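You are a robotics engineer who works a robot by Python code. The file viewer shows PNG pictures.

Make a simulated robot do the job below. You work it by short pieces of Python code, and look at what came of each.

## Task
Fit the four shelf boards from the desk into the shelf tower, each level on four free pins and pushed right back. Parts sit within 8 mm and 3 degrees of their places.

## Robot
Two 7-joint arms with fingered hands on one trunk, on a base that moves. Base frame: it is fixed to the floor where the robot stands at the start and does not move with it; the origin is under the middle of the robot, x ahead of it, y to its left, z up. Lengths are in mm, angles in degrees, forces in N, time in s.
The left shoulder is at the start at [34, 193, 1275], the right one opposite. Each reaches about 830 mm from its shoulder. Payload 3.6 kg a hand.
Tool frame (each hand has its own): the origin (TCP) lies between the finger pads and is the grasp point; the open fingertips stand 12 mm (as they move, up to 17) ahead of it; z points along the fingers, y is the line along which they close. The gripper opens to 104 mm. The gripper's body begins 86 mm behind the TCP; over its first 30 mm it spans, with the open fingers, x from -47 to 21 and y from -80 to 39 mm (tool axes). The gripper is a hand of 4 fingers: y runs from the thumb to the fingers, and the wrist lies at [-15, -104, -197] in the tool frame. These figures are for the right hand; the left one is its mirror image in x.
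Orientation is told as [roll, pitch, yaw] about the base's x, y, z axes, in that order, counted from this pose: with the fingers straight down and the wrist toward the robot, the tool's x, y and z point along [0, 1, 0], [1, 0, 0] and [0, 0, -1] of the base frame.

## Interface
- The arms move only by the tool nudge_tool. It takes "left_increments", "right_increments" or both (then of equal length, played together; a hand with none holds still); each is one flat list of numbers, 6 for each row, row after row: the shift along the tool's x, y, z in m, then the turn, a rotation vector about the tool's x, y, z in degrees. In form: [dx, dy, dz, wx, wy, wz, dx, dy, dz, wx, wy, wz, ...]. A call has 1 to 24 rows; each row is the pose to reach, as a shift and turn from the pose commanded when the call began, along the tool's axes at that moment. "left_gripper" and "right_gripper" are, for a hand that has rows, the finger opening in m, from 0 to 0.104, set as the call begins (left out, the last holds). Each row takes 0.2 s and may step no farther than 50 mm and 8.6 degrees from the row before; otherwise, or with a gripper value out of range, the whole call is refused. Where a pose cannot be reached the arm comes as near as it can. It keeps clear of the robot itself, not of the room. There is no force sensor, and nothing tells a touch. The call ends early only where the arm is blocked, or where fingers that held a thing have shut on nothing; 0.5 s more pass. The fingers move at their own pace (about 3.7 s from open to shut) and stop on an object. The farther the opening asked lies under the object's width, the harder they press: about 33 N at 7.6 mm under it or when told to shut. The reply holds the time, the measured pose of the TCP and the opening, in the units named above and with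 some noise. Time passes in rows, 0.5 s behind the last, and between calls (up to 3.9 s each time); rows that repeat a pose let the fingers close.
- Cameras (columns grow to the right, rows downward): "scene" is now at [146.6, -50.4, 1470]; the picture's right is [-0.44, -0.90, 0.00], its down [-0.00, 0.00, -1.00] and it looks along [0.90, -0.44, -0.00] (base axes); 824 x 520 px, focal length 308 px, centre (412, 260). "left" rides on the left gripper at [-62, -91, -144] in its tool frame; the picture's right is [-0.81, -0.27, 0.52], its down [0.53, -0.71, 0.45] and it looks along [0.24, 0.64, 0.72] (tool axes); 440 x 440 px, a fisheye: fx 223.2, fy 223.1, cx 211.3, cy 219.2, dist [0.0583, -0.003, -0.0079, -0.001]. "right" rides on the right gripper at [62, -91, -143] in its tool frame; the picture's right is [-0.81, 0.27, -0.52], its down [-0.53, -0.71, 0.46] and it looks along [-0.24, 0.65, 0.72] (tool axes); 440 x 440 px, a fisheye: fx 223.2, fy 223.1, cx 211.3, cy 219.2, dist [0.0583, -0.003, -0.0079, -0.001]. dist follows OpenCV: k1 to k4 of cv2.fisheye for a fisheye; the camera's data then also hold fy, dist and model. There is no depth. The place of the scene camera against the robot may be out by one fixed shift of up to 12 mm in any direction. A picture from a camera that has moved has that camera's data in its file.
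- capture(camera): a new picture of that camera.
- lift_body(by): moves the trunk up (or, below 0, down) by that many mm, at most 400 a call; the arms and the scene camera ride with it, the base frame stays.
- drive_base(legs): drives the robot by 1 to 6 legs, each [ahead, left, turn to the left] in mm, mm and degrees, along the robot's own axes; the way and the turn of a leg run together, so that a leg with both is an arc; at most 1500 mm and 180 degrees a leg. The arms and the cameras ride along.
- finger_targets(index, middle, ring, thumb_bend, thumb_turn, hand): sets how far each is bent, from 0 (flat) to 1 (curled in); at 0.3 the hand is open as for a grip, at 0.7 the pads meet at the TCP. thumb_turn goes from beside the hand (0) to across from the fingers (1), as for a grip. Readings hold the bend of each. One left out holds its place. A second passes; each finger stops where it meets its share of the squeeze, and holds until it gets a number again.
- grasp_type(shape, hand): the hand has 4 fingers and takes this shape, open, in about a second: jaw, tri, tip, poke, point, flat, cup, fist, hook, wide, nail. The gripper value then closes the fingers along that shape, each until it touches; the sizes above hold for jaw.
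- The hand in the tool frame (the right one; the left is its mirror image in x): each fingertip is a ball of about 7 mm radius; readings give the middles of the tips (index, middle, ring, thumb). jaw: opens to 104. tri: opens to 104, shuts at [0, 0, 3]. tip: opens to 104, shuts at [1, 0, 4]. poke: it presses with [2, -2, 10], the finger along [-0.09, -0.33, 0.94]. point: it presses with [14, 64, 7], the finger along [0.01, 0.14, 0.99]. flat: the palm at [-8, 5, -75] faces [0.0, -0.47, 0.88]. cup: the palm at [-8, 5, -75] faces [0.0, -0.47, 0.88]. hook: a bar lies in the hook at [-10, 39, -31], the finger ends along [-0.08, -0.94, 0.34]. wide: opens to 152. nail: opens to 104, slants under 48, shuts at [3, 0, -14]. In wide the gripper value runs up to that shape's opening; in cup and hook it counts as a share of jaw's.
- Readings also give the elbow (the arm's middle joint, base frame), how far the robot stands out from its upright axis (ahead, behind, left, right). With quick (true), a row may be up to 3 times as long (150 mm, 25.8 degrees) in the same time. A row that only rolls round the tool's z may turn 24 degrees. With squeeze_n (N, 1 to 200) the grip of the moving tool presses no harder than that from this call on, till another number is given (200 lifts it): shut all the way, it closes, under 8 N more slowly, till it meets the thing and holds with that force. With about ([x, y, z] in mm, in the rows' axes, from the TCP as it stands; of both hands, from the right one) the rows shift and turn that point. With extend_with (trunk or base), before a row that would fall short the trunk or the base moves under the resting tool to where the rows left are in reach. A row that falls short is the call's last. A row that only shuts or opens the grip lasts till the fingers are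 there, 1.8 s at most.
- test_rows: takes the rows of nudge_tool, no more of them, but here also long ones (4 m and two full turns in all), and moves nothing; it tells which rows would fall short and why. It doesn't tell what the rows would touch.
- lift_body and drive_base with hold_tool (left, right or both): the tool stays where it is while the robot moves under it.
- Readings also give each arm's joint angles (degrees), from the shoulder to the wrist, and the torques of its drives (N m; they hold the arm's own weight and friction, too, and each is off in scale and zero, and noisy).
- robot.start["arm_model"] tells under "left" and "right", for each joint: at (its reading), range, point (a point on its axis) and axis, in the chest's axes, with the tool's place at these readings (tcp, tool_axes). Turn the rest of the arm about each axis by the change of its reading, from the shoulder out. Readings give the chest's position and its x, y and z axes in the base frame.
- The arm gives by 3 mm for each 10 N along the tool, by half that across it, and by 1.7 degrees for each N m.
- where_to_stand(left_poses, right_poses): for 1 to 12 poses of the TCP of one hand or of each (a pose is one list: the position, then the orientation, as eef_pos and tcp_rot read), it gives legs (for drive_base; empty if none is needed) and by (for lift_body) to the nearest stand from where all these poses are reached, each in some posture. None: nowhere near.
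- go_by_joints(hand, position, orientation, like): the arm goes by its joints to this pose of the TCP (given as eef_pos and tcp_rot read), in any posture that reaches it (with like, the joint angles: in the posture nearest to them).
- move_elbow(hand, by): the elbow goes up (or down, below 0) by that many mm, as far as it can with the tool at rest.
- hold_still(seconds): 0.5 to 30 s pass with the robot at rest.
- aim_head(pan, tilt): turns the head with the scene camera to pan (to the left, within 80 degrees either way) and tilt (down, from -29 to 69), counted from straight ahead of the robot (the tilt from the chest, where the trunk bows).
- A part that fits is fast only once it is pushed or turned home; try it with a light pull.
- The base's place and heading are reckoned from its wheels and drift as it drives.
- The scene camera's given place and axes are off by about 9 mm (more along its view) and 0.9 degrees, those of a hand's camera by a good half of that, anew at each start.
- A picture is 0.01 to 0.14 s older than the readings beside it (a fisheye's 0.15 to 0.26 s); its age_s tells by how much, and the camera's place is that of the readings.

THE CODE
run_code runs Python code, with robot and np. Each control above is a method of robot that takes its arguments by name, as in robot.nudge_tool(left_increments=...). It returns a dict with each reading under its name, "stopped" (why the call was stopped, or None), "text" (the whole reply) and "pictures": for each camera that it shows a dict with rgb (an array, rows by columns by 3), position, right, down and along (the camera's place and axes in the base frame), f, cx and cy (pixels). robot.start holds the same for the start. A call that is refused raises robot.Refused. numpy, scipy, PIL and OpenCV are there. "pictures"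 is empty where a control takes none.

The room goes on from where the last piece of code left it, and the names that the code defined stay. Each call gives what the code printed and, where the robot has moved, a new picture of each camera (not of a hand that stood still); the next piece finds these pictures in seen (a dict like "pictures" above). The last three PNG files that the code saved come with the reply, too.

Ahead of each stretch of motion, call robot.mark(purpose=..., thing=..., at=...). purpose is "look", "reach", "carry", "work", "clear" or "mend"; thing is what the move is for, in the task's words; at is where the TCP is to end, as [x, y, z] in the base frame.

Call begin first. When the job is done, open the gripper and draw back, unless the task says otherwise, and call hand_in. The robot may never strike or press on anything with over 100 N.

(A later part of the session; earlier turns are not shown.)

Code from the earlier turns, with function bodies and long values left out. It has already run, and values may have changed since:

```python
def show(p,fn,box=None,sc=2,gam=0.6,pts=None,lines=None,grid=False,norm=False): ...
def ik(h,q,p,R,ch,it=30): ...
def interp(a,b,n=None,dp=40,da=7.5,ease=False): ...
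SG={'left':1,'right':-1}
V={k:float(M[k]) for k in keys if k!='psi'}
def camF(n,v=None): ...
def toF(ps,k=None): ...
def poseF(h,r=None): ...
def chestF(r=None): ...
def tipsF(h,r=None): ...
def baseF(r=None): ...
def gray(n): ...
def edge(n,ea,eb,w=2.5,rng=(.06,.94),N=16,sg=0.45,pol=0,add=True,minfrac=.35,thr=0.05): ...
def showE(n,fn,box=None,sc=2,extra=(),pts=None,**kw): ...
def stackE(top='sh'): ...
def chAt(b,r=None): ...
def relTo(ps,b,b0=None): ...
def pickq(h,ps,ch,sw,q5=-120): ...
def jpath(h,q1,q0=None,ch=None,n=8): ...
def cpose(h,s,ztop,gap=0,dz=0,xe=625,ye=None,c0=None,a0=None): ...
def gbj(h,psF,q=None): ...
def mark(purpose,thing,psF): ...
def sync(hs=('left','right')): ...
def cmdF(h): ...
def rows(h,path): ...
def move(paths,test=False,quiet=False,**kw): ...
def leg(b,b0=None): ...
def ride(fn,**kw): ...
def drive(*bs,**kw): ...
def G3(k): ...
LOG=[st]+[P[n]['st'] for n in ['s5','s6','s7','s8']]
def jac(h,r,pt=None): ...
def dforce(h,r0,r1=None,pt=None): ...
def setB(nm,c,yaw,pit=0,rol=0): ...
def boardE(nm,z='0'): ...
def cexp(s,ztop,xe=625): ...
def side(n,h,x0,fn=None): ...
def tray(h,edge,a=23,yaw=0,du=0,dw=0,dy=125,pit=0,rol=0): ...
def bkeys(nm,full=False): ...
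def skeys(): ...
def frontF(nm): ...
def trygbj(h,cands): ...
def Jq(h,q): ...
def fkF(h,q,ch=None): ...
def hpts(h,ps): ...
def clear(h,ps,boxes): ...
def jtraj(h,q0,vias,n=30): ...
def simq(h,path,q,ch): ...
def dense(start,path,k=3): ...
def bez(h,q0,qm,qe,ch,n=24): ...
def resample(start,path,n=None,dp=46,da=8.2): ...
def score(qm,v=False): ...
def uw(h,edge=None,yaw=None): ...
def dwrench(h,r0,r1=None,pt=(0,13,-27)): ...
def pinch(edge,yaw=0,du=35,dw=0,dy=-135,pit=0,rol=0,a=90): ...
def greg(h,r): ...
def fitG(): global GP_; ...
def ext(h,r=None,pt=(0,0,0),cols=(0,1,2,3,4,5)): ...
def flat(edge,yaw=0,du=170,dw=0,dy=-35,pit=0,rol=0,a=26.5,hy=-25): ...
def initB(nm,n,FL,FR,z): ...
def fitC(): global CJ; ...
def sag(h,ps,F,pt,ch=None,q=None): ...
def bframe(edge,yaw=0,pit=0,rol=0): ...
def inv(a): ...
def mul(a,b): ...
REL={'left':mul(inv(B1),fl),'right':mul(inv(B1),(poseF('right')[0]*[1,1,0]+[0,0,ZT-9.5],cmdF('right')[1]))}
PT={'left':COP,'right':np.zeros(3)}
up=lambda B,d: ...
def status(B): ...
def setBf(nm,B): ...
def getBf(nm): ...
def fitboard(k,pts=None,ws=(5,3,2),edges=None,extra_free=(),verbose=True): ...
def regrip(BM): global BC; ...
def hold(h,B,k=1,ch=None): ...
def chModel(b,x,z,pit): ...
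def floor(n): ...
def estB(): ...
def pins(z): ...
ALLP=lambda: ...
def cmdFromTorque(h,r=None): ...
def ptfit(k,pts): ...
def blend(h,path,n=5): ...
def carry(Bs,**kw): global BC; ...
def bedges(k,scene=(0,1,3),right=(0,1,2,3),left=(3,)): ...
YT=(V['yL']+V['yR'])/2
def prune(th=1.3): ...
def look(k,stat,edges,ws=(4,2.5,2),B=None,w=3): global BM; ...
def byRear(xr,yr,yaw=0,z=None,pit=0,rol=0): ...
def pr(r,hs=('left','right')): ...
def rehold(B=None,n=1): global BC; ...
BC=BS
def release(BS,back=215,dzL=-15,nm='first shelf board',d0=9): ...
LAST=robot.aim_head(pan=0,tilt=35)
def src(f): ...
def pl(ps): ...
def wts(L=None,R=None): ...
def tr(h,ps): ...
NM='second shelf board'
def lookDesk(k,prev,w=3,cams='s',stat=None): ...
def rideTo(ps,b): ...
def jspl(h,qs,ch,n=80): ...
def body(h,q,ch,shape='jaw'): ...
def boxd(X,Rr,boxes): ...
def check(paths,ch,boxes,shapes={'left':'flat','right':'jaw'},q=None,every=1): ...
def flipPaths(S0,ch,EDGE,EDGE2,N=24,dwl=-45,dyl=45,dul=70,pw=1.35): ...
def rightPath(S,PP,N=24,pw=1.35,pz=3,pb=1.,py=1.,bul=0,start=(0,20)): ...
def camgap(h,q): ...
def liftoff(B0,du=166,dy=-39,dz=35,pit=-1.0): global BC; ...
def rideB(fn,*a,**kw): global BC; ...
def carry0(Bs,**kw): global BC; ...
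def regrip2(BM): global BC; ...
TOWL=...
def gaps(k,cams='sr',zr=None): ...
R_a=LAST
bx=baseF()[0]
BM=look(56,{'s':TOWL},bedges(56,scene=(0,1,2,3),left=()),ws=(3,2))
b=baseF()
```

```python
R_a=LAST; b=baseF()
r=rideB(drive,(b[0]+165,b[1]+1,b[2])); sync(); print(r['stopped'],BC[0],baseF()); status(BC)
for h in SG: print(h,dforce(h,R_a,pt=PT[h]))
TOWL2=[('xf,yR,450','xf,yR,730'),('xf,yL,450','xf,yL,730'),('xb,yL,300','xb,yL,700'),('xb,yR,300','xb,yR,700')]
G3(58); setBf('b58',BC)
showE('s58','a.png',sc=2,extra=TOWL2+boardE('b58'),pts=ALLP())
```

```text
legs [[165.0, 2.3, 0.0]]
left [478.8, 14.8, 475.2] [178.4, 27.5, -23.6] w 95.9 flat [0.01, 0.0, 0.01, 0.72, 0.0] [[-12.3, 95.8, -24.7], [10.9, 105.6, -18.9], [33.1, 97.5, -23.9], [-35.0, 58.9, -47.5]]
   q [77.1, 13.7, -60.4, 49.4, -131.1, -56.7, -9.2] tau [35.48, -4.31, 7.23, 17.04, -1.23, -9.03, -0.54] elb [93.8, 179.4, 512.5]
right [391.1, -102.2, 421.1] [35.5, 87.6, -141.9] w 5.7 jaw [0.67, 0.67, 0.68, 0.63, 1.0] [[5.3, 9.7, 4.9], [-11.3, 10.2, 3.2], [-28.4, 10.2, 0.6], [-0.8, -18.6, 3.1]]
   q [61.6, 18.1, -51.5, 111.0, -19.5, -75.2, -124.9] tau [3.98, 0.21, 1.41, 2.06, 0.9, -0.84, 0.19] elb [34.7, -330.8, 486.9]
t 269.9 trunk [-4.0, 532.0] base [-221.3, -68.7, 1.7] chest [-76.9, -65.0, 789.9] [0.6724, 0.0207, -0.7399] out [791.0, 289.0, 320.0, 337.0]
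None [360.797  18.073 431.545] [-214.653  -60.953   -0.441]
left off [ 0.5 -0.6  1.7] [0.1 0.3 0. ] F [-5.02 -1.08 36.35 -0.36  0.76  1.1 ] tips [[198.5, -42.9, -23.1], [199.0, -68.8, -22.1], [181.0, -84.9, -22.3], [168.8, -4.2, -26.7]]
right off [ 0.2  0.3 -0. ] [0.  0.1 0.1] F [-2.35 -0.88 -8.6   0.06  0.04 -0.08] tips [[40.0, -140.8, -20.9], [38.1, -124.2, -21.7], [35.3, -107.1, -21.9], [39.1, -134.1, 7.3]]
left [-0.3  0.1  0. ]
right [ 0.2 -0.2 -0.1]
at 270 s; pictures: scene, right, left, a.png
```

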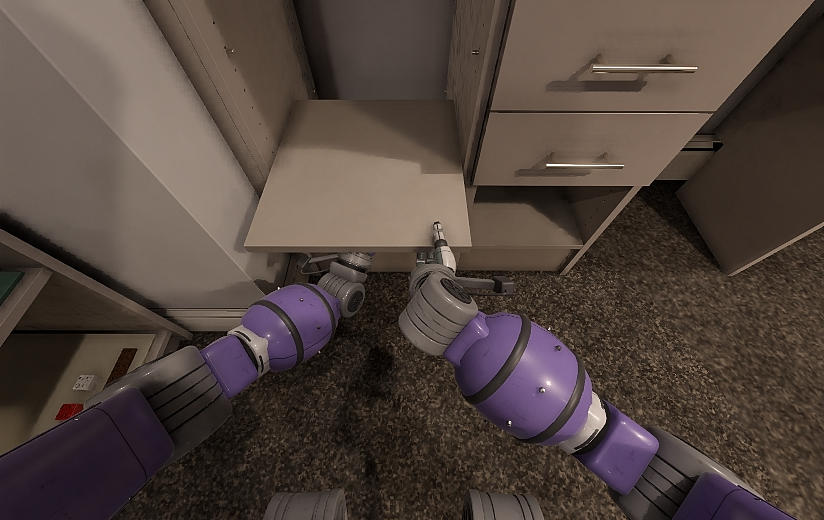

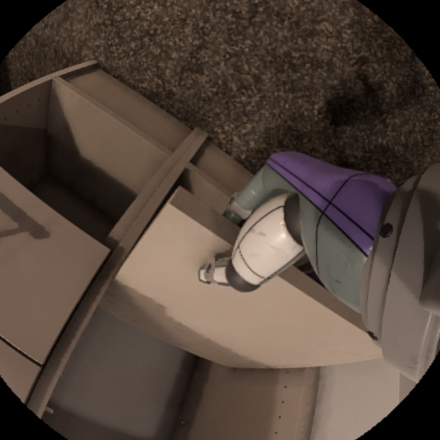

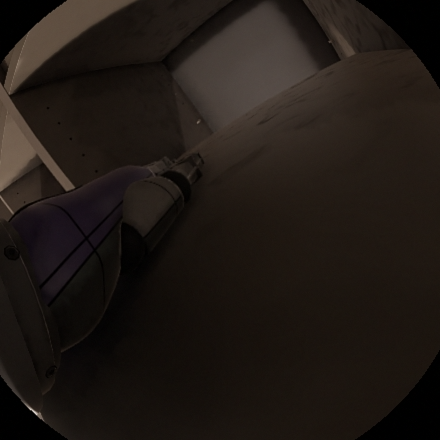

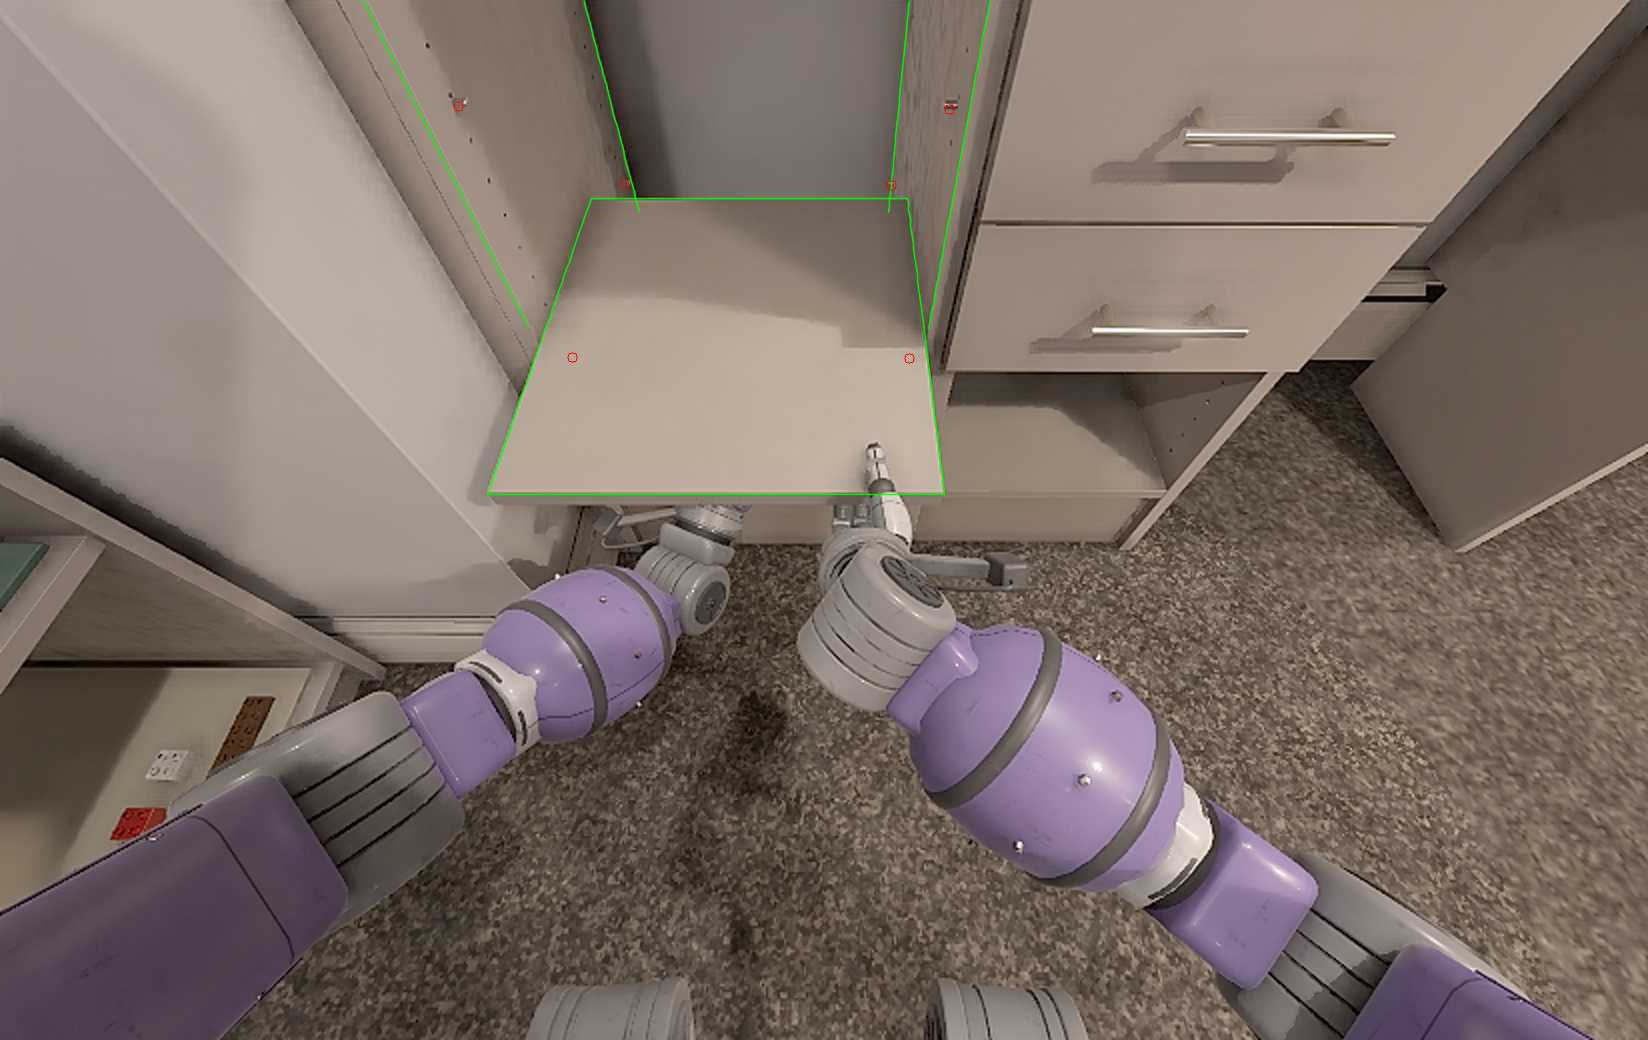

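```python
r=carry0(interp(BC,bframe([BC[0][0]+1,YT-1,424]),n=2)); R_a=LAST; b=baseF()
r=rideB(drive,(b[0]+158,b[1],b[2])); sync(); print(r['stopped'],BC[0],baseF()); status(BC)
for h in SG: print(h,dforce(h,R_a,pt=PT[h]))
G3(59); setBf('b59',BC)
showE('s59','a.png',sc=2,extra=TOWL2+boardE('b59'),pts=ALLP())
showE('l59','b.png',box=(0,0,440,240),sc=3,extra=boardE('b59','-19'),pts=ALLP(),gam=.5,norm=True)
```

```text
left [481.7, 16.6, 466.5] [179.1, 27.2, -23.2] w 0.0 flat [0.0, 0.0, 0.0, 0.71, 0.0] [[-11.6, 95.9, -24.5], [10.9, 105.6, -18.9], [33.2, 98.6, -23.7], [-36.0, 58.7, -47.6]]
   q [77.9, 12.4, -61.3, 45.3, -132.0, -58.8, -7.7] tau [37.06, -5.68, 6.31, 16.99, -1.32, -8.99, -0.46] elb [99.4, 176.0, 512.8]
right [392.2, -101.1, 410.0] [21.2, 87.8, -156.4] w 5.2 jaw [0.67, 0.68, 0.68, 0.63, 1.0] [[5.3, 9.7, 4.9], [-11.3, 10.2, 3.2], [-28.4, 10.2, 0.6], [0.7, -17.7, 2.4]]
   q [61.2, 17.9, -51.6, 109.1, -19.8, -73.1, -123.7] tau [4.06, -0.95, 0.29, 1.87, 1.26, -0.41, 0.12] elb [37.1, -329.9, 486.2]
t 270.8 trunk [-4.0, 532.0] base [-221.1, -68.7, 1.7] chest [-76.6, -64.9, 789.9] [0.6724, 0.0207, -0.7399] out [792.0, 289.0, 312.0, 336.0]
EXTRA {"left joints allow a turn about the tool's z of": [40.0, -30.0], "right joints allow a turn about the tool's z of": [200.0, -110.0]}
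   lag left [  1.3   1.7 -15.9] [1.3 2.7 0.1]
   lag right [ 2.  -1.3  5. ] [-0.2 -0.8 -0.2]
left off [2.4 0.3 0.7] [ 0.2 -0.3  0.1] F [-0.27 -3.67 34.36 -0.57 -0.04  0.79] tips [[200.9, -42.5, -23.3], [201.6, -67.6, -22.4], [184.6, -84.3, -23.2], [171.6, -2.0, -27.2]]
right off [ 0.3  0.4 -2.9] [ 0.3  0.2 -0.1] F [ -0.57   3.34 -10.5   -0.15  -0.04  -0.44] tips [[40.0, -140.6, -23.8], [38.2, -124.0, -24.5], [35.5, -106.9, -24.6], [38.4, -135.6, 3.6]]
legs [[158.0, 1.2, 0.0]]
left [638.3, 21.3, 467.8] [179.4, 27.4, -23.2] w 96.4 flat [0.0, 0.0, 0.0, 0.71, 0.0] [[-12.5, 96.8, -25.0], [10.2, 105.8, -20.4], [33.2, 98.6, -23.7], [-35.7, 58.3, -47.4]]
   q [77.9, 12.4, -61.2, 45.4, -131.9, -58.7, -7.9] tau [36.76, -7.03, 6.28, 17.23, -1.4, -8.98, -0.45] elb [253.8, 182.8, 515.6]
right [550.1, -96.3, 409.1] [20.6, 87.8, -157.1] w 5.2 jaw [0.67, 0.68, 0.68, 0.63, 1.0] [[5.3, 9.7, 4.9], [-11.3, 10.2, 3.2], [-28.4, 10.2, 0.6], [0.7, -17.7, 2.4]]
   q [61.3, 17.9, -51.6, 109.1, -19.7, -73.1, -123.7] tau [3.34, -0.3, 0.37, 2.17, 1.21, -0.5, 0.1] elb [195.1, -324.4, 484.8]
t 272.5 trunk [-4.0, 532.0] base [-69.6, -61.2, 1.9] chest [82.2, -59.5, 790.5] [0.6724, 0.0204, -0.7399] out [793.0, 289.0, 312.0, 336.0]
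None [520.005  17.897 423.156] [-62.779 -59.127  -0.241]
left off [0.9 0.5 2.9] [ 0.5 -0.2  0.1] F [ 1.75 -6.17 31.89 -0.93 -0.72  1.13] tips [[200.2, -41.5, -22.2], [199.8, -66.3, -22.0], [182.9, -83.8, -21.4], [169.7, -1.7, -24.6]]
right off [ 0.3  0.4 -2.9] [ 0.3  0.2 -0.1] F [-3.47  0.42 -9.79  0.11 -0.21  0.11] tips [[40.0, -140.6, -23.8], [38.2, -124.0, -24.5], [35.5, -106.9, -24.6], [38.4, -135.6, 3.6]]
left [ 0.1 -0.8  0.1]
right [-1.3 -0.5  0.7]
at 273 s; pictures: scene, right, left, a.png, b.png
```

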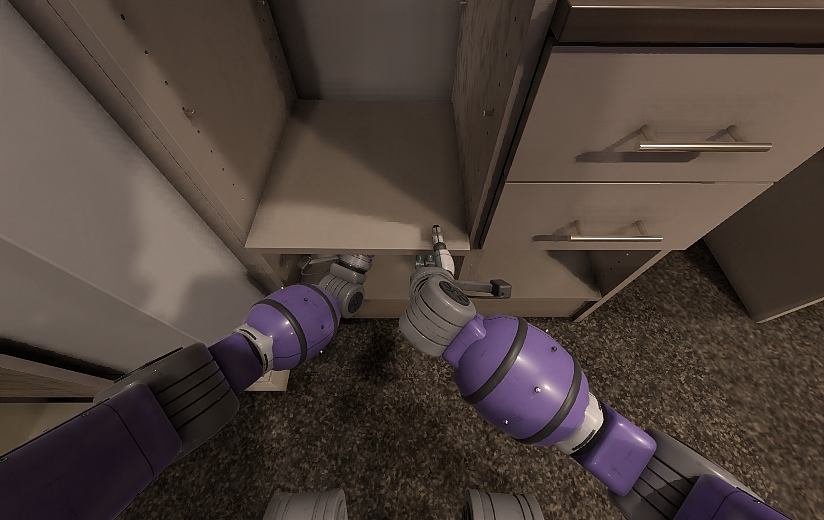

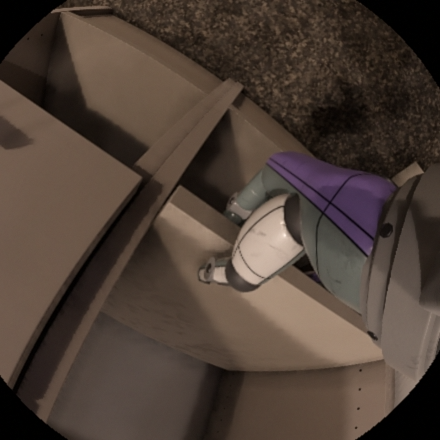

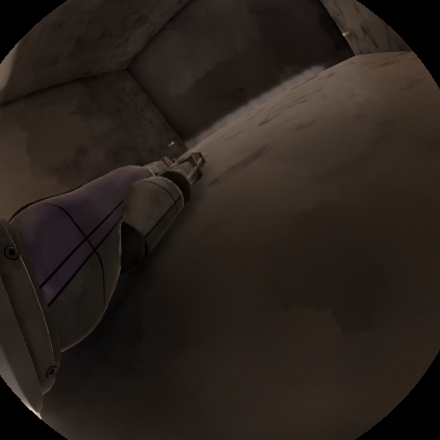

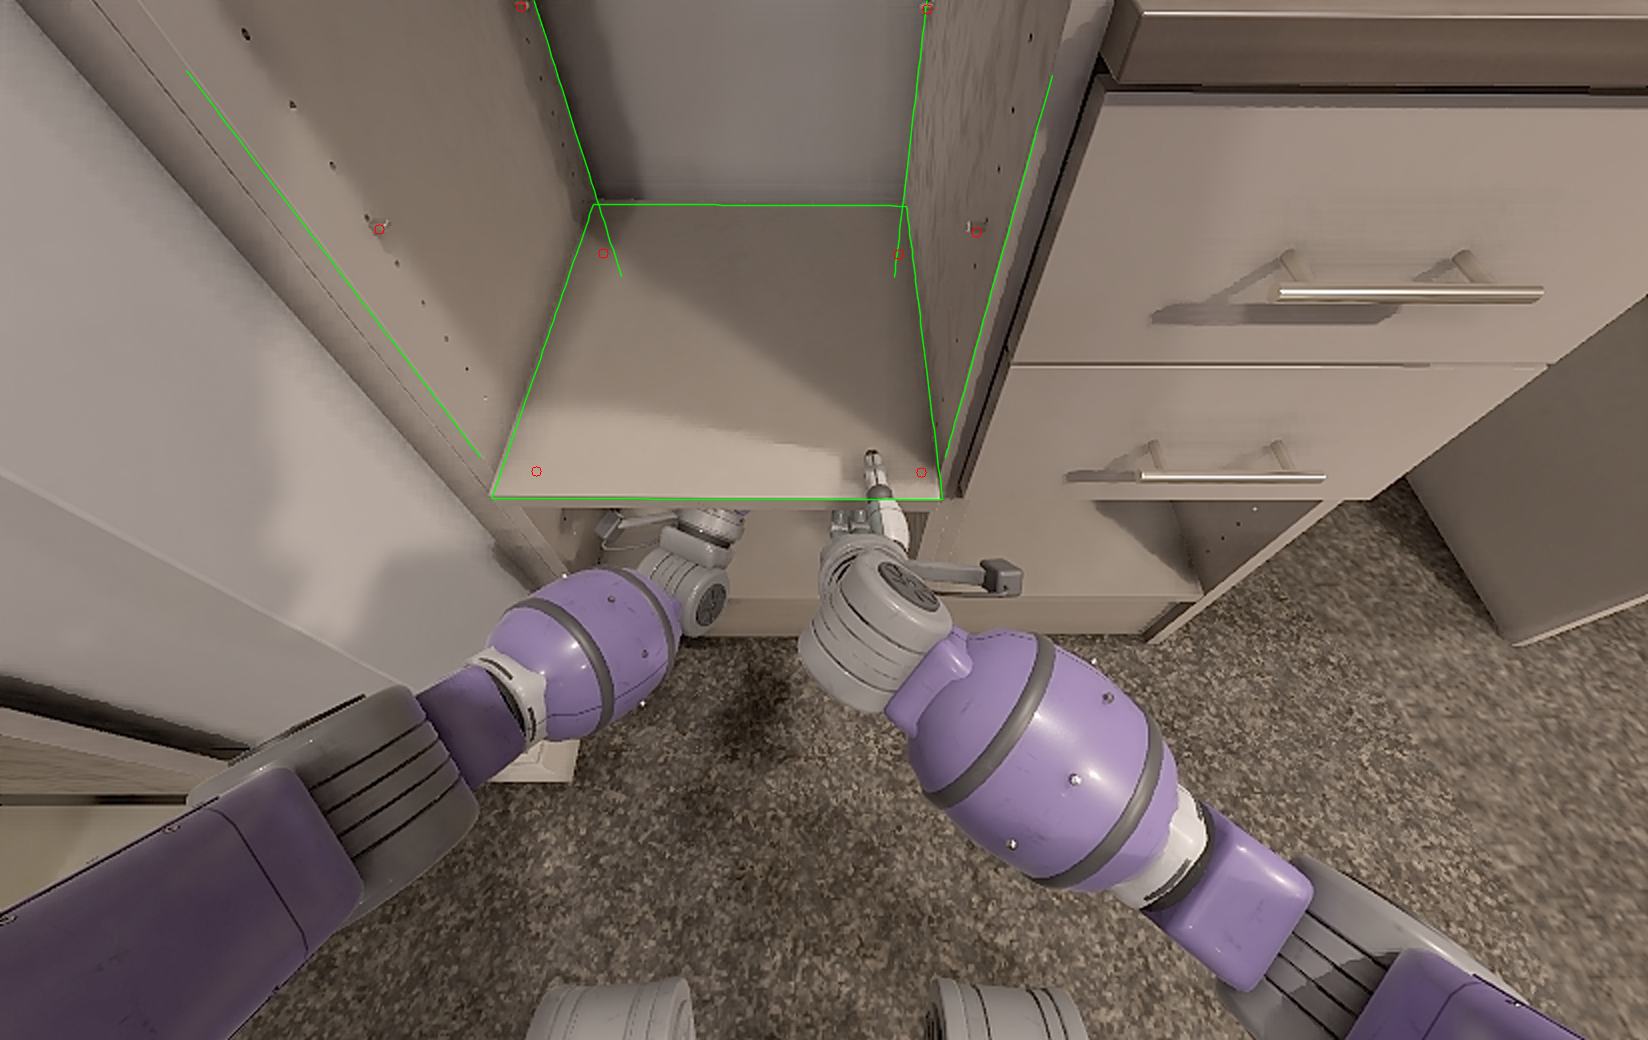

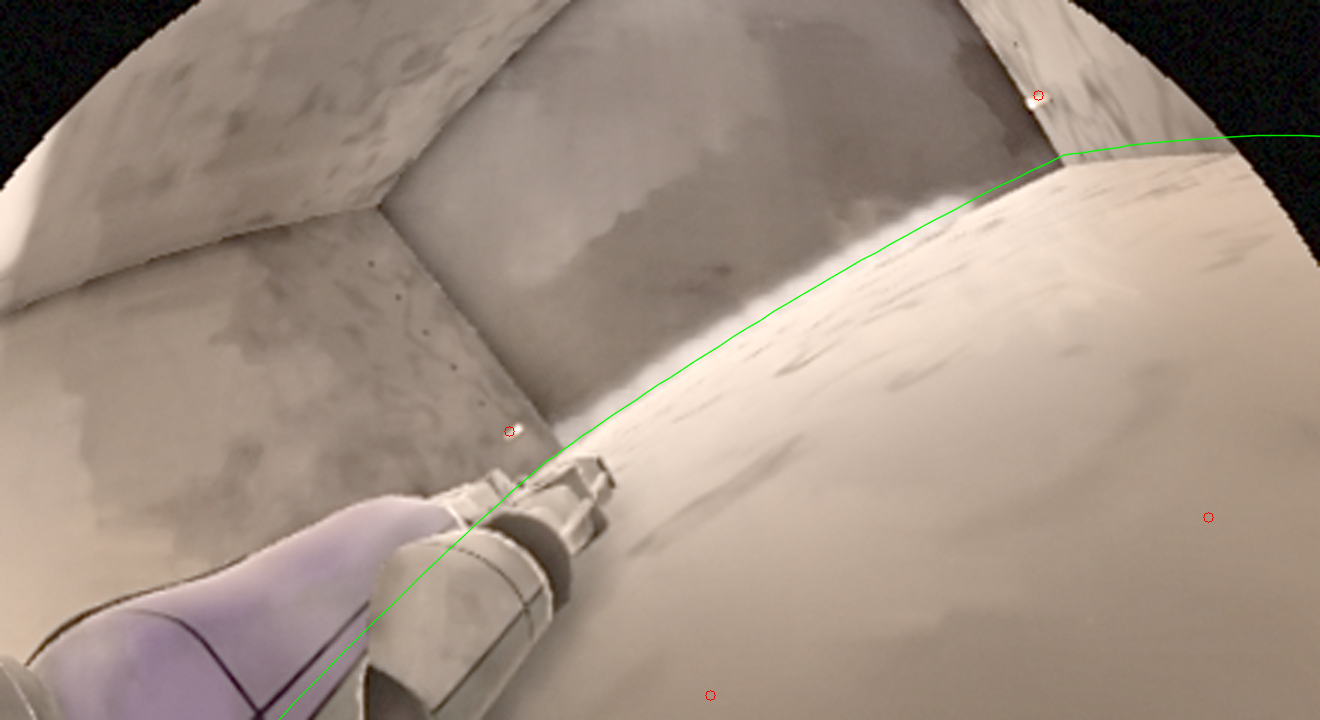

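```python
TOWL2=[('xf,yR,450','xf,yR,730'),('xf,yL,450','xf,yL,730'),('xb,yL,440','xb,yL,650'),('xb,yR,440','xb,yR,650'),('xd,-205,zd','xd,-400,zd')]
BM=look(59,{'s':TOWL2},bedges(59,scene=(0,1,2,3),left=()),ws=(3,2),B=bframe(BC[0]+[0,0,-1],0,-0.9,0.5))
print(baseF()); showE('s59','a.png',sc=2,extra=TOWL2+boardE('b59'),pts=ALLP())
```

```text
a15=2.18±0.1 tx15=-7.68±0.7 ty15=-0.05±1.1
rms {'s59': 0.16}
[(24, 0.15), (14, 0.23), (19, 0.03), (15, -0.23), (15, -0.16), (24, 0.03), (11, -0.5), (22, 0.01)]
b59 front [520.1  19.  424. ] ypr ['-0.04±0.14', '-0.52±0.11', '0.77±0.16'] corners {'FL': [520.2, 210.8, 426.6], 'FR': [520.0, -172.8, 421.4], 'RL': [955.3, 210.5, 430.5], 'RR': [955.1, -173.1, 425.4]}
[-64.209 -58.743  -0.283]
at 273 s; pictures: a.png
```

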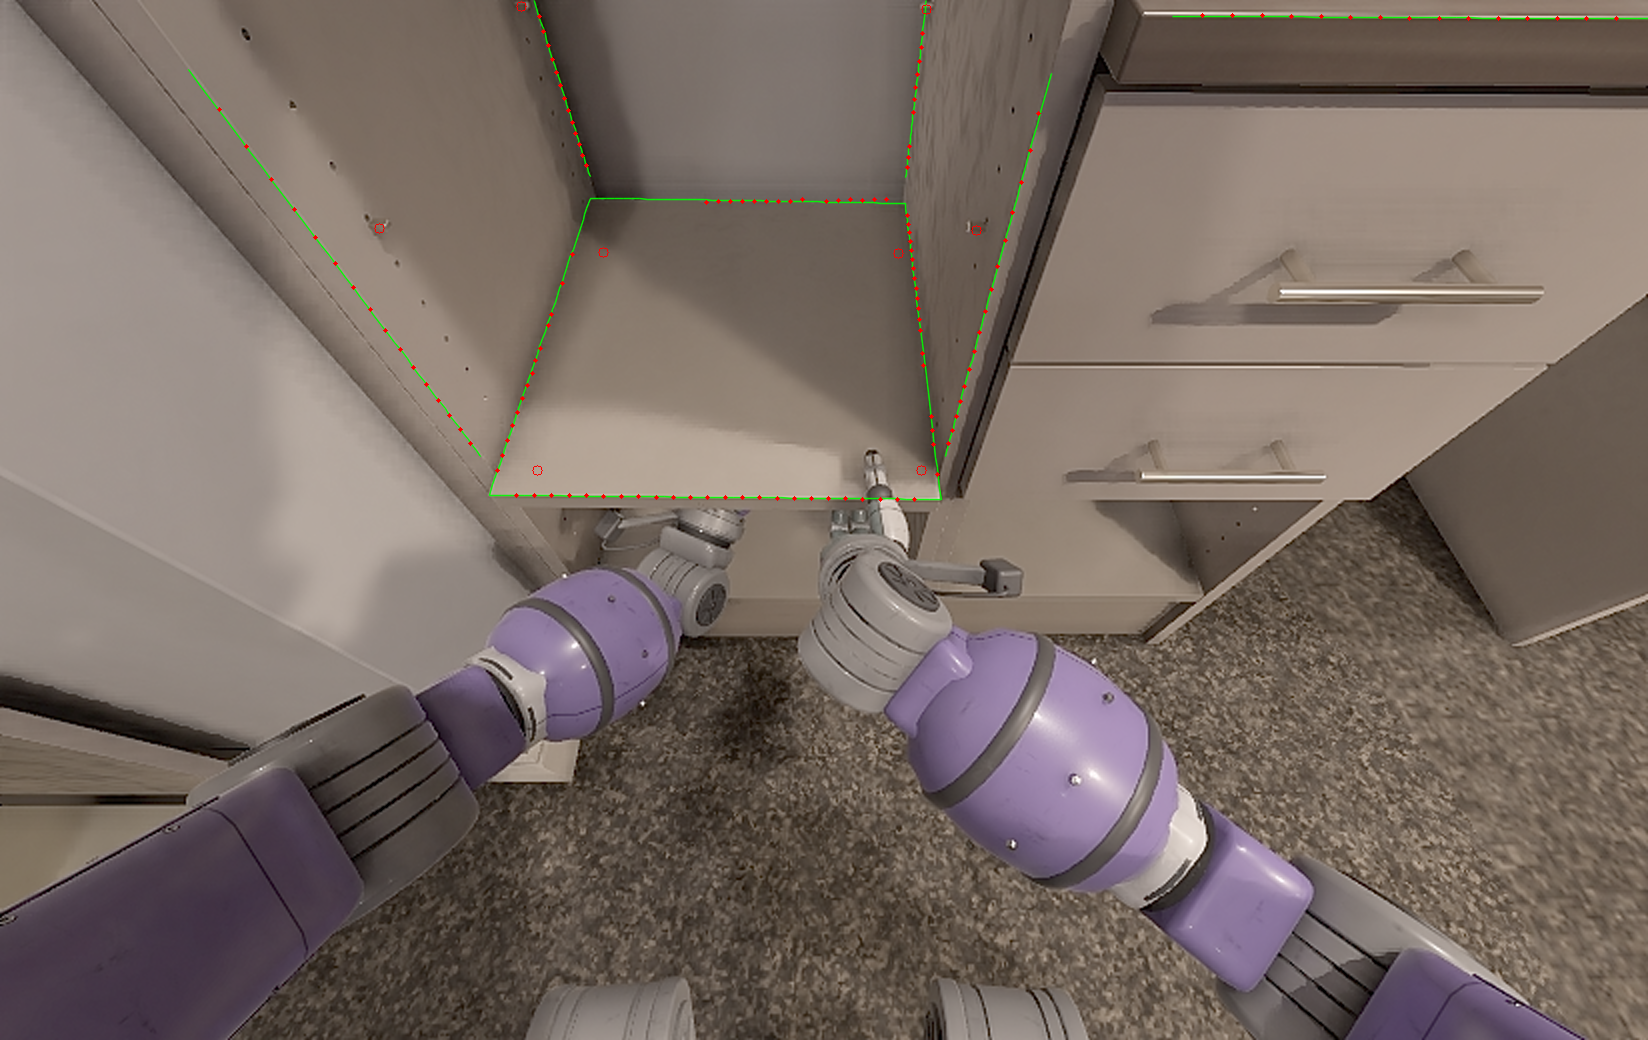

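```python
regrip2(BM)
r=carry0(interp(BC,bframe([520,YT-0.7,420]),n=2)); R_a=LAST; b=baseF()
r=rideB(drive,(b[0]+76,b[1],b[2]),hold_tool='both'); sync(); print(r['stopped'],BC[0],baseF()); status(BC)
def setdown(zp,xf_=542,dl=(-8,0,-26)):
    BS=bframe([xf_,YT-0.5,zp+3.9+19]); Bm=bframe([xf_-3,YT-0.5,zp+3.9+19+9])
    Bs=interp(BC,Bm,n=4)+interp(Bm,BS,n=2)
    pp={h:[hold(h,B) for B in Bs]+[hold(h,up(BS,[0,0,-d]),k) for k,d in ((.7,.5),(.35,1),(0,1))] for h in SG}
    e=pp['left'][-1]; pp['left']+=interp(e,up(e,dl),n=3); pp['right']+=[up(pp['right'][-1],[0,0,1])]*3
    return BS,pp
BS,pp=setdown(V['z1']); move(pp,test=True)
```

```text
left [638.8, 21.6, 464.3] [179.4, 28.1, -23.0] w 96.4 flat [0.0, 0.0, 0.0, 0.71, 0.0] [[-12.5, 96.8, -25.0], [10.1, 106.8, -19.9], [33.0, 98.0, -25.4], [-35.7, 58.3, -47.4]]
   q [77.9, 12.3, -61.4, 45.0, -131.8, -58.4, -8.0] tau [36.2, -7.85, 5.93, 18.52, -1.5, -8.97, -0.37] elb [256.3, 179.9, 514.5]
right [551.9, -95.9, 404.9] [23.5, 86.9, -153.9] w 5.8 jaw [0.66, 0.68, 0.68, 0.62, 1.0] [[5.3, 9.7, 4.9], [-11.0, 9.7, 4.1], [-27.8, 8.8, 1.8], [0.7, -17.7, 2.4]]
   q [61.5, 17.8, -51.7, 108.2, -19.3, -73.1, -124.0] tau [3.89, -1.02, -0.01, 2.45, 1.54, -0.16, 0.0] elb [196.1, -323.3, 484.1]
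t 273.4 trunk [-4.0, 532.0] base [-63.7, -64.5, 1.7] chest [82.7, -58.8, 791.7] [0.6724, 0.0205, -0.7399] out [793.0, 289.0, 311.0, 335.0]
EXTRA {"left joints allow a turn about the tool's z of": [40.0, -30.0], "right joints allow a turn about the tool's z of": [200.0, -110.0]}
   lag left [ -0.9   0.8 -15.3] [2.2 3.1 0.2]
   lag right [ 3.8 -1.5  6.1] [-0.2 -0.7  0.2]
left off [ 0.2 -0.6  1.3] [1.1 0.1 0.2] F [-6.7  -5.77 40.76 -0.19  1.76  1.51] tips [[198.6, -42.5, -23.5], [199.3, -67.7, -23.5], [180.2, -84.1, -24.0], [168.0, -2.7, -25.3]]
right off [ 2.   0.2 -1.7] [0.3 0.3 0.3] F [-2.11  2.   -9.4   0.18  0.15  0.21] tips [[40.0, -141.8, -24.9], [39.0, -125.5, -25.2], [36.7, -108.7, -24.6], [38.8, -136.6, 2.5]]
legs [[76.0, 0.6, 0.0]]
left [640.4, 20.8, 466.3] [179.6, 27.8, -22.8] w 96.4 flat [0.0, 0.0, 0.0, 0.71, 0.0] [[-12.5, 96.8, -25.0], [11.0, 106.1, -19.5], [33.2, 97.8, -24.1], [-35.7, 58.3, -47.4]]
   q [65.9, 20.9, -59.4, 67.6, -129.4, -55.8, -20.0] tau [30.1, -5.97, 6.96, 20.77, -2.4, -8.69, -0.32] elb [268.6, 227.2, 496.9]
right [550.8, -93.4, 404.9] [19.2, 87.1, -158.4] w 6.1 jaw [0.66, 0.68, 0.68, 0.62, 1.0] [[8.0, 10.4, 5.5], [-11.0, 9.7, 4.1], [-26.8, 8.3, 1.5], [0.8, -18.0, 3.1]]
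   q [52.2, 21.2, -55.9, 119.4, -27.5, -77.6, -120.8] tau [1.39, -0.3, -0.05, 1.34, 1.52, -0.34, 0.01] elb [217.6, -336.7, 480.6]
t 275.7 trunk [-4.0, 532.0] base [9.3, -61.6, 1.8] chest [158.9, -56.3, 788.9] [0.6725, 0.0204, -0.7398] out [717.0, 289.0, 359.0, 352.0]
None [519.458  21.835 420.61 ] [ 14.618 -62.148  -0.383]
left off [ 2.5 -3.4  2.6] [ 0.8 -0.1  0.5] F [-8.44 -4.84 41.3  -0.41  2.1   2.  ] tips [[201.3, -45.1, -21.8], [201.3, -71.0, -21.0], [183.5, -87.2, -20.9], [170.5, -5.5, -23.9]]
right off [ 2.   0.2 -1.7] [0.3 0.3 0.3] F [  0.62   3.37 -12.07  -0.18   0.03  -0.3 ] tips [[40.6, -144.5, -25.6], [39.0, -125.5, -25.2], [36.4, -109.7, -24.0], [39.5, -136.7, 2.7]]
every row is in reach
left fingertips at the last pose, as now bent (base frame): [[723.0, 4.0, 343.0], [724.0, -22.0, 344.0], [707.0, -39.0, 344.0], [692.0, 43.0, 341.0]]
right fingertips at the last pose, as now bent (base frame): [[576.0, -104.0, 371.0], [575.0, -84.0, 371.0], [571.0, -69.0, 372.0], [575.0, -96.0, 399.0]]
at 276 s; pictures: scene, right
```

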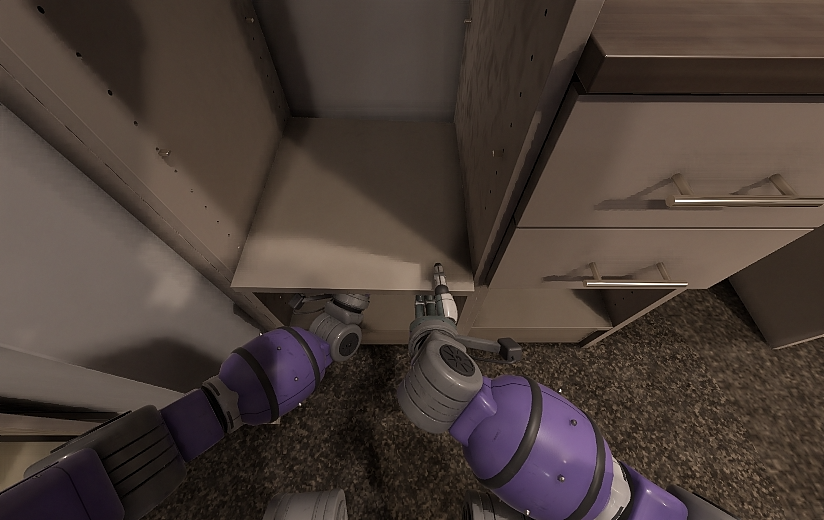

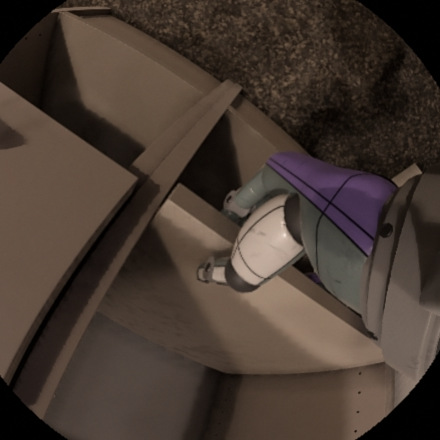

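```python
r=move(pp); BC=BS; status(BS); R_s=r; LOG.append(r)
BM=look(60,{'s':TOWL2},bedges(60,scene=(0,1,2,3),left=()),ws=(3,2),B=BS)
showE('s60','a.png',sc=2,extra=TOWL2+boardE('b60'),pts=ALLP())
showE('l60','b.png',sc=3,pts=ALLP(),gam=.5,norm=True)
```

```text
left [650.0, 22.6, 410.3] [178.2, 27.2, -23.7] w 0.0 flat [0.0, 0.01, 0.01, 0.32, 0.02] [[-10.5, 96.2, -24.0], [11.0, 105.4, -19.3], [32.7, 96.6, -23.0], [-41.0, 57.2, -47.1]]
   q [71.5, 9.8, -63.8, 38.6, -133.3, -69.4, -6.9] tau [11.59, -1.1, 1.16, 3.67, -0.24, -1.17, -0.07] elb [304.9, 168.5, 495.8]
right [572.6, -94.8, 382.1] [29.7, 87.2, -147.6] w 5.7 jaw [0.65, 0.66, 0.67, 0.62, 1.0] [[7.5, 11.7, 5.2], [-10.0, 10.8, 3.2], [-28.6, 11.0, 1.4], [0.2, -15.9, 3.9]]
   q [54.0, 20.6, -55.3, 112.5, -26.8, -72.5, -119.2] tau [6.82, -0.04, 3.29, 4.93, -0.84, -0.29, 0.07] elb [229.7, -333.0, 476.9]
t 278.7 trunk [-4.0, 532.0] base [9.5, -61.6, 1.8] chest [158.3, -56.4, 791.1] [0.6738, 0.0206, -0.7386] out [728.0, 290.0, 296.0, 349.0]
EXTRA {"left joints allow a turn about the tool's z of": [30.0, -30.0], "right joints allow a turn about the tool's z of": [150.0, -110.0]}
   lag left [-2.5 -0.3  0.7] [-0.3 -0.2  0. ]
   lag right [0.7 0.3 1.8] [ 0.2 -0.1  0.4]
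left off [-10.5  -0.3 -26.3] [-0.3 -0.2  0. ] F [ 3.34 -1.15 -6.93 -0.7  -1.81 -0.02] tips [[187.3, -45.6, -49.0], [187.5, -69.4, -48.4], [169.7, -85.0, -47.0], [159.2, 1.1, -52.5]]
right off [0.7 0.3 1.8] [ 0.2 -0.1  0.4] F [ 0.6  -1.03 -0.24 -0.2   0.11 -0.37] tips [[39.0, -144.0, -23.3], [36.9, -126.5, -22.7], [34.9, -107.9, -23.3], [38.8, -136.0, 4.2]]
a16=2.20±0.1 tx16=-7.72±0.7 ty16=-0.65±1.1
rms {'s60': 0.18}
[(22, 0.49), (12, 0.27), (20, 0.18), (16, -1.43), (17, -0.31), (24, 0.2), (11, -0.61), (24, 0.45)]
b60 front [542.8  19.7 392.5] ypr ['-0.20±0.14', '-0.49±0.11', '-0.04±0.16'] corners {'FL': [543.5, 211.5, 392.3], 'FR': [542.1, -172.2, 392.6], 'RL': [978.6, 210.0, 396.1], 'RR': [977.2, -173.7, 396.3]}
at 279 s; pictures: scene, right, left, a.png, b.png
```

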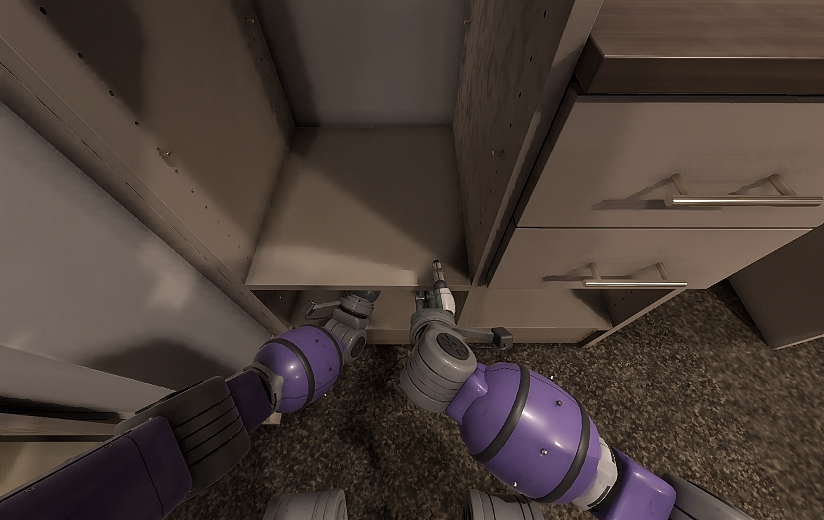

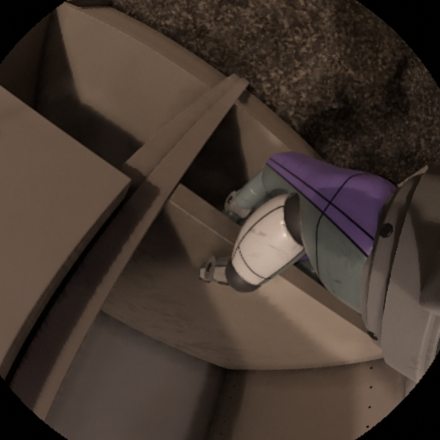

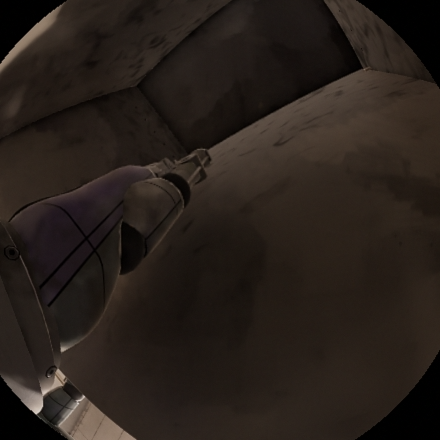

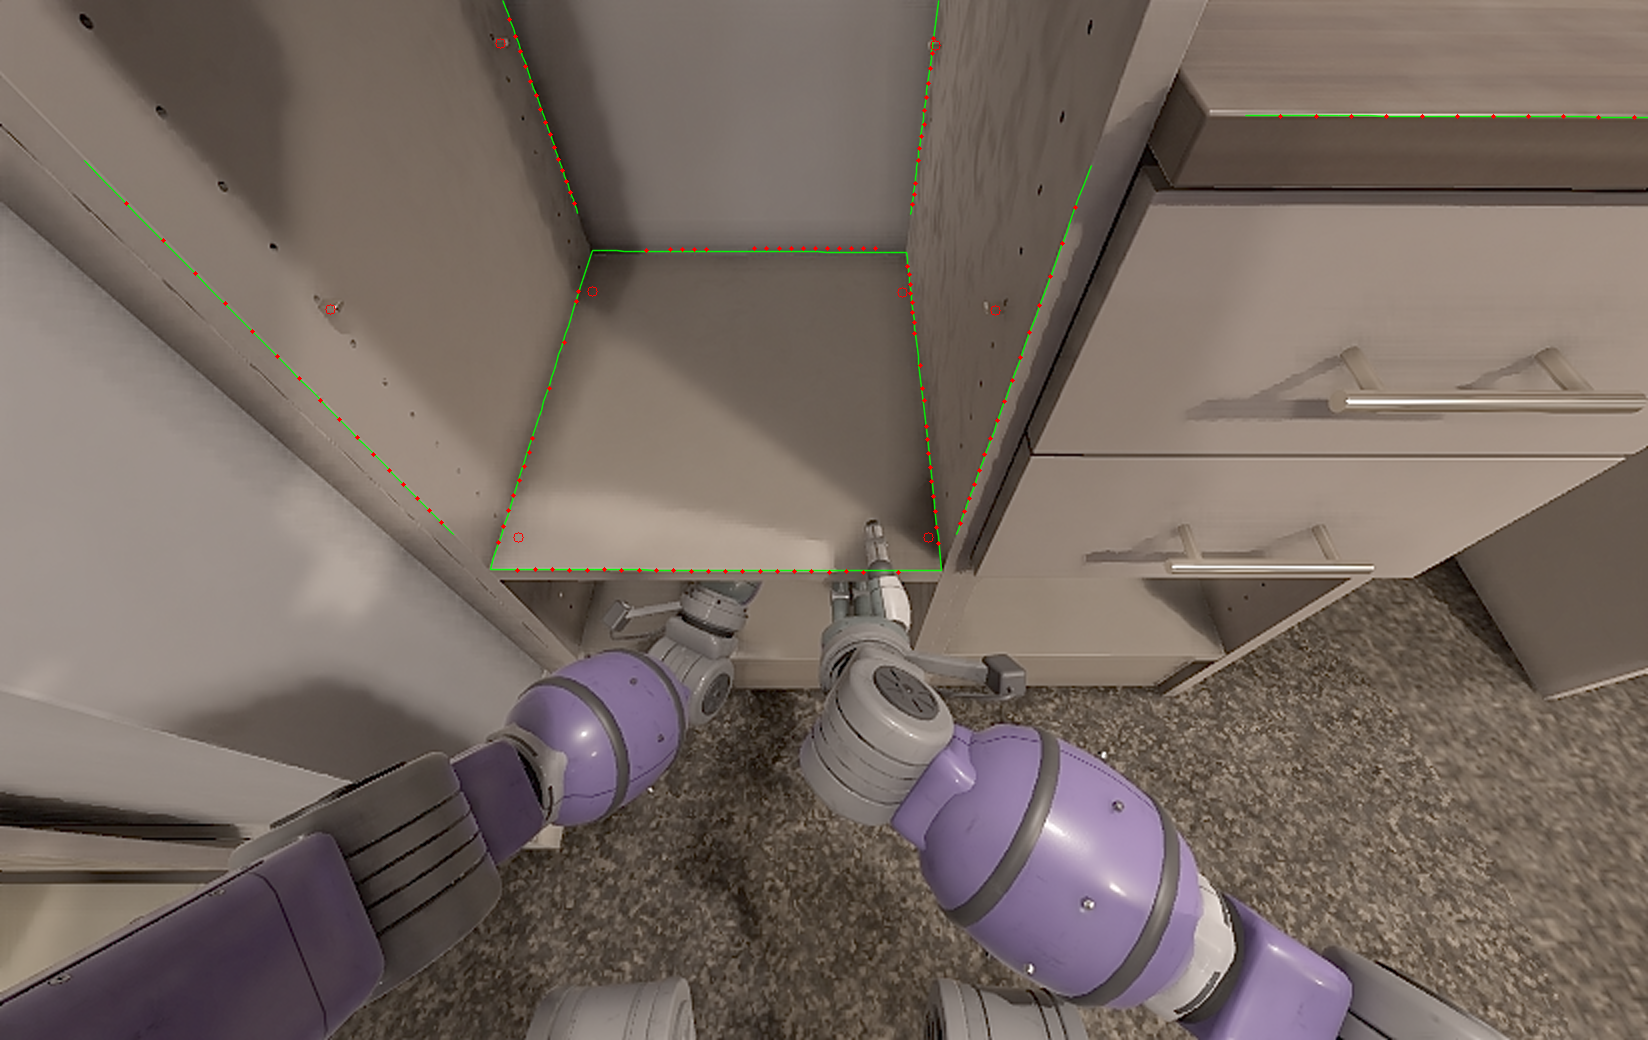

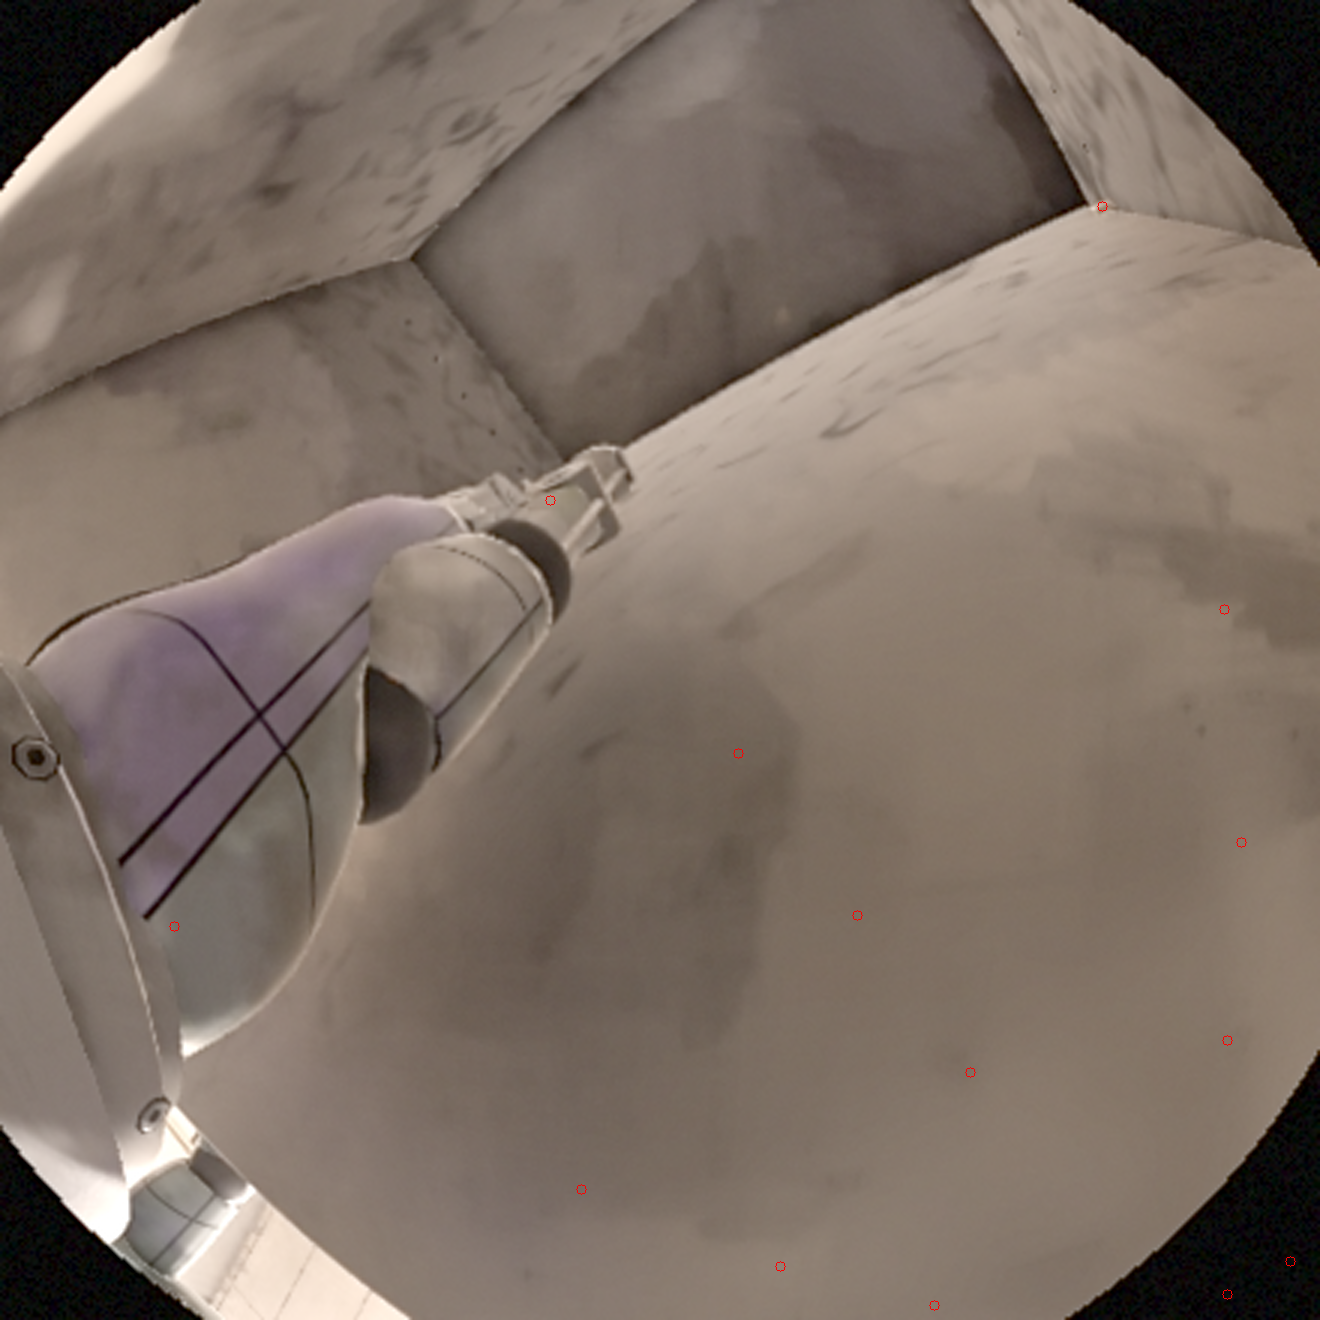

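```python
def pushhome(d=22):
    c=cmdF('right'); R_a=LAST; p0=poseF('right')[0]; mark('work',NM,up(c,[7,0,0]))
    r=move({'right':[up(c,[d*s,0,0.5]) for s in (.12,.3,.5,.7,.87,1)]}); LOG.append(r)
    print('moved',(poseF('right')[0]-p0).round(1),'F',dforce('right',R_a,pt=PT['right'])); return r
r=pushhome()
BM=look(61,{'s':TOWL2},bedges(61,scene=(0,1,2),right=(0,1,3),left=()),ws=(3,2),B=up(BS,[7,0,-1]))
showE('s61','a.png',box=(200,90,520,320),sc=4,extra=boardE('b61'),pts=ALLP()); show('r61','b.png',sc=3,gam=.5,norm=True)
```

```text
right [581.7, -94.7, 381.1] [26.8, 86.9, -150.3] w 7.0 jaw [0.68, 0.69, 0.69, 0.62, 1.0] [[7.0, 8.7, 4.0], [-9.7, 9.2, 2.7], [-27.2, 10.5, 0.0], [-0.1, -17.8, 3.6]]
   q [55.4, 20.3, -54.8, 110.8, -25.2, -71.8, -119.6] tau [16.12, -0.27, 8.31, 3.33, -2.13, 1.79, -0.14] elb [234.5, -331.4, 481.1]
t 280.2 trunk [-4.0, 532.0] base [9.2, -61.6, 1.8] chest [155.0, -56.5, 790.2] [0.6747, 0.0206, -0.7378] out [728.0, 291.0, 296.0, 348.0]
EXTRA {"right joints allow a turn about the tool's z of": [170.0, -110.0]}
   lag right [-12.2   0.1   0.3] [0.1 0.2 0.6]
moved [ 9.1 -0.2 -1. ] F [27.3  3.7 -5.3]
a16=2.19±0.1 tx16=-7.80±0.7 ty16=-0.53±1.1
rms {'s61': 0.21}
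[(21, 0.05), (18, -0.4), (14, 0.52), (15, 0.01), (24, 0.1), (24, 0.07)]
b61 front [547.6  18.4 394.3] ypr ['0.12±0.16', '0.06±0.13', '0.07±0.18'] corners {'FL': [547.2, 210.3, 394.5], 'FR': [548.0, -173.4, 394.1], 'RL': [982.3, 211.2, 394.1], 'RR': [983.1, -172.5, 393.6]}
at 280 s; pictures: scene, right, a.png, b.png
```

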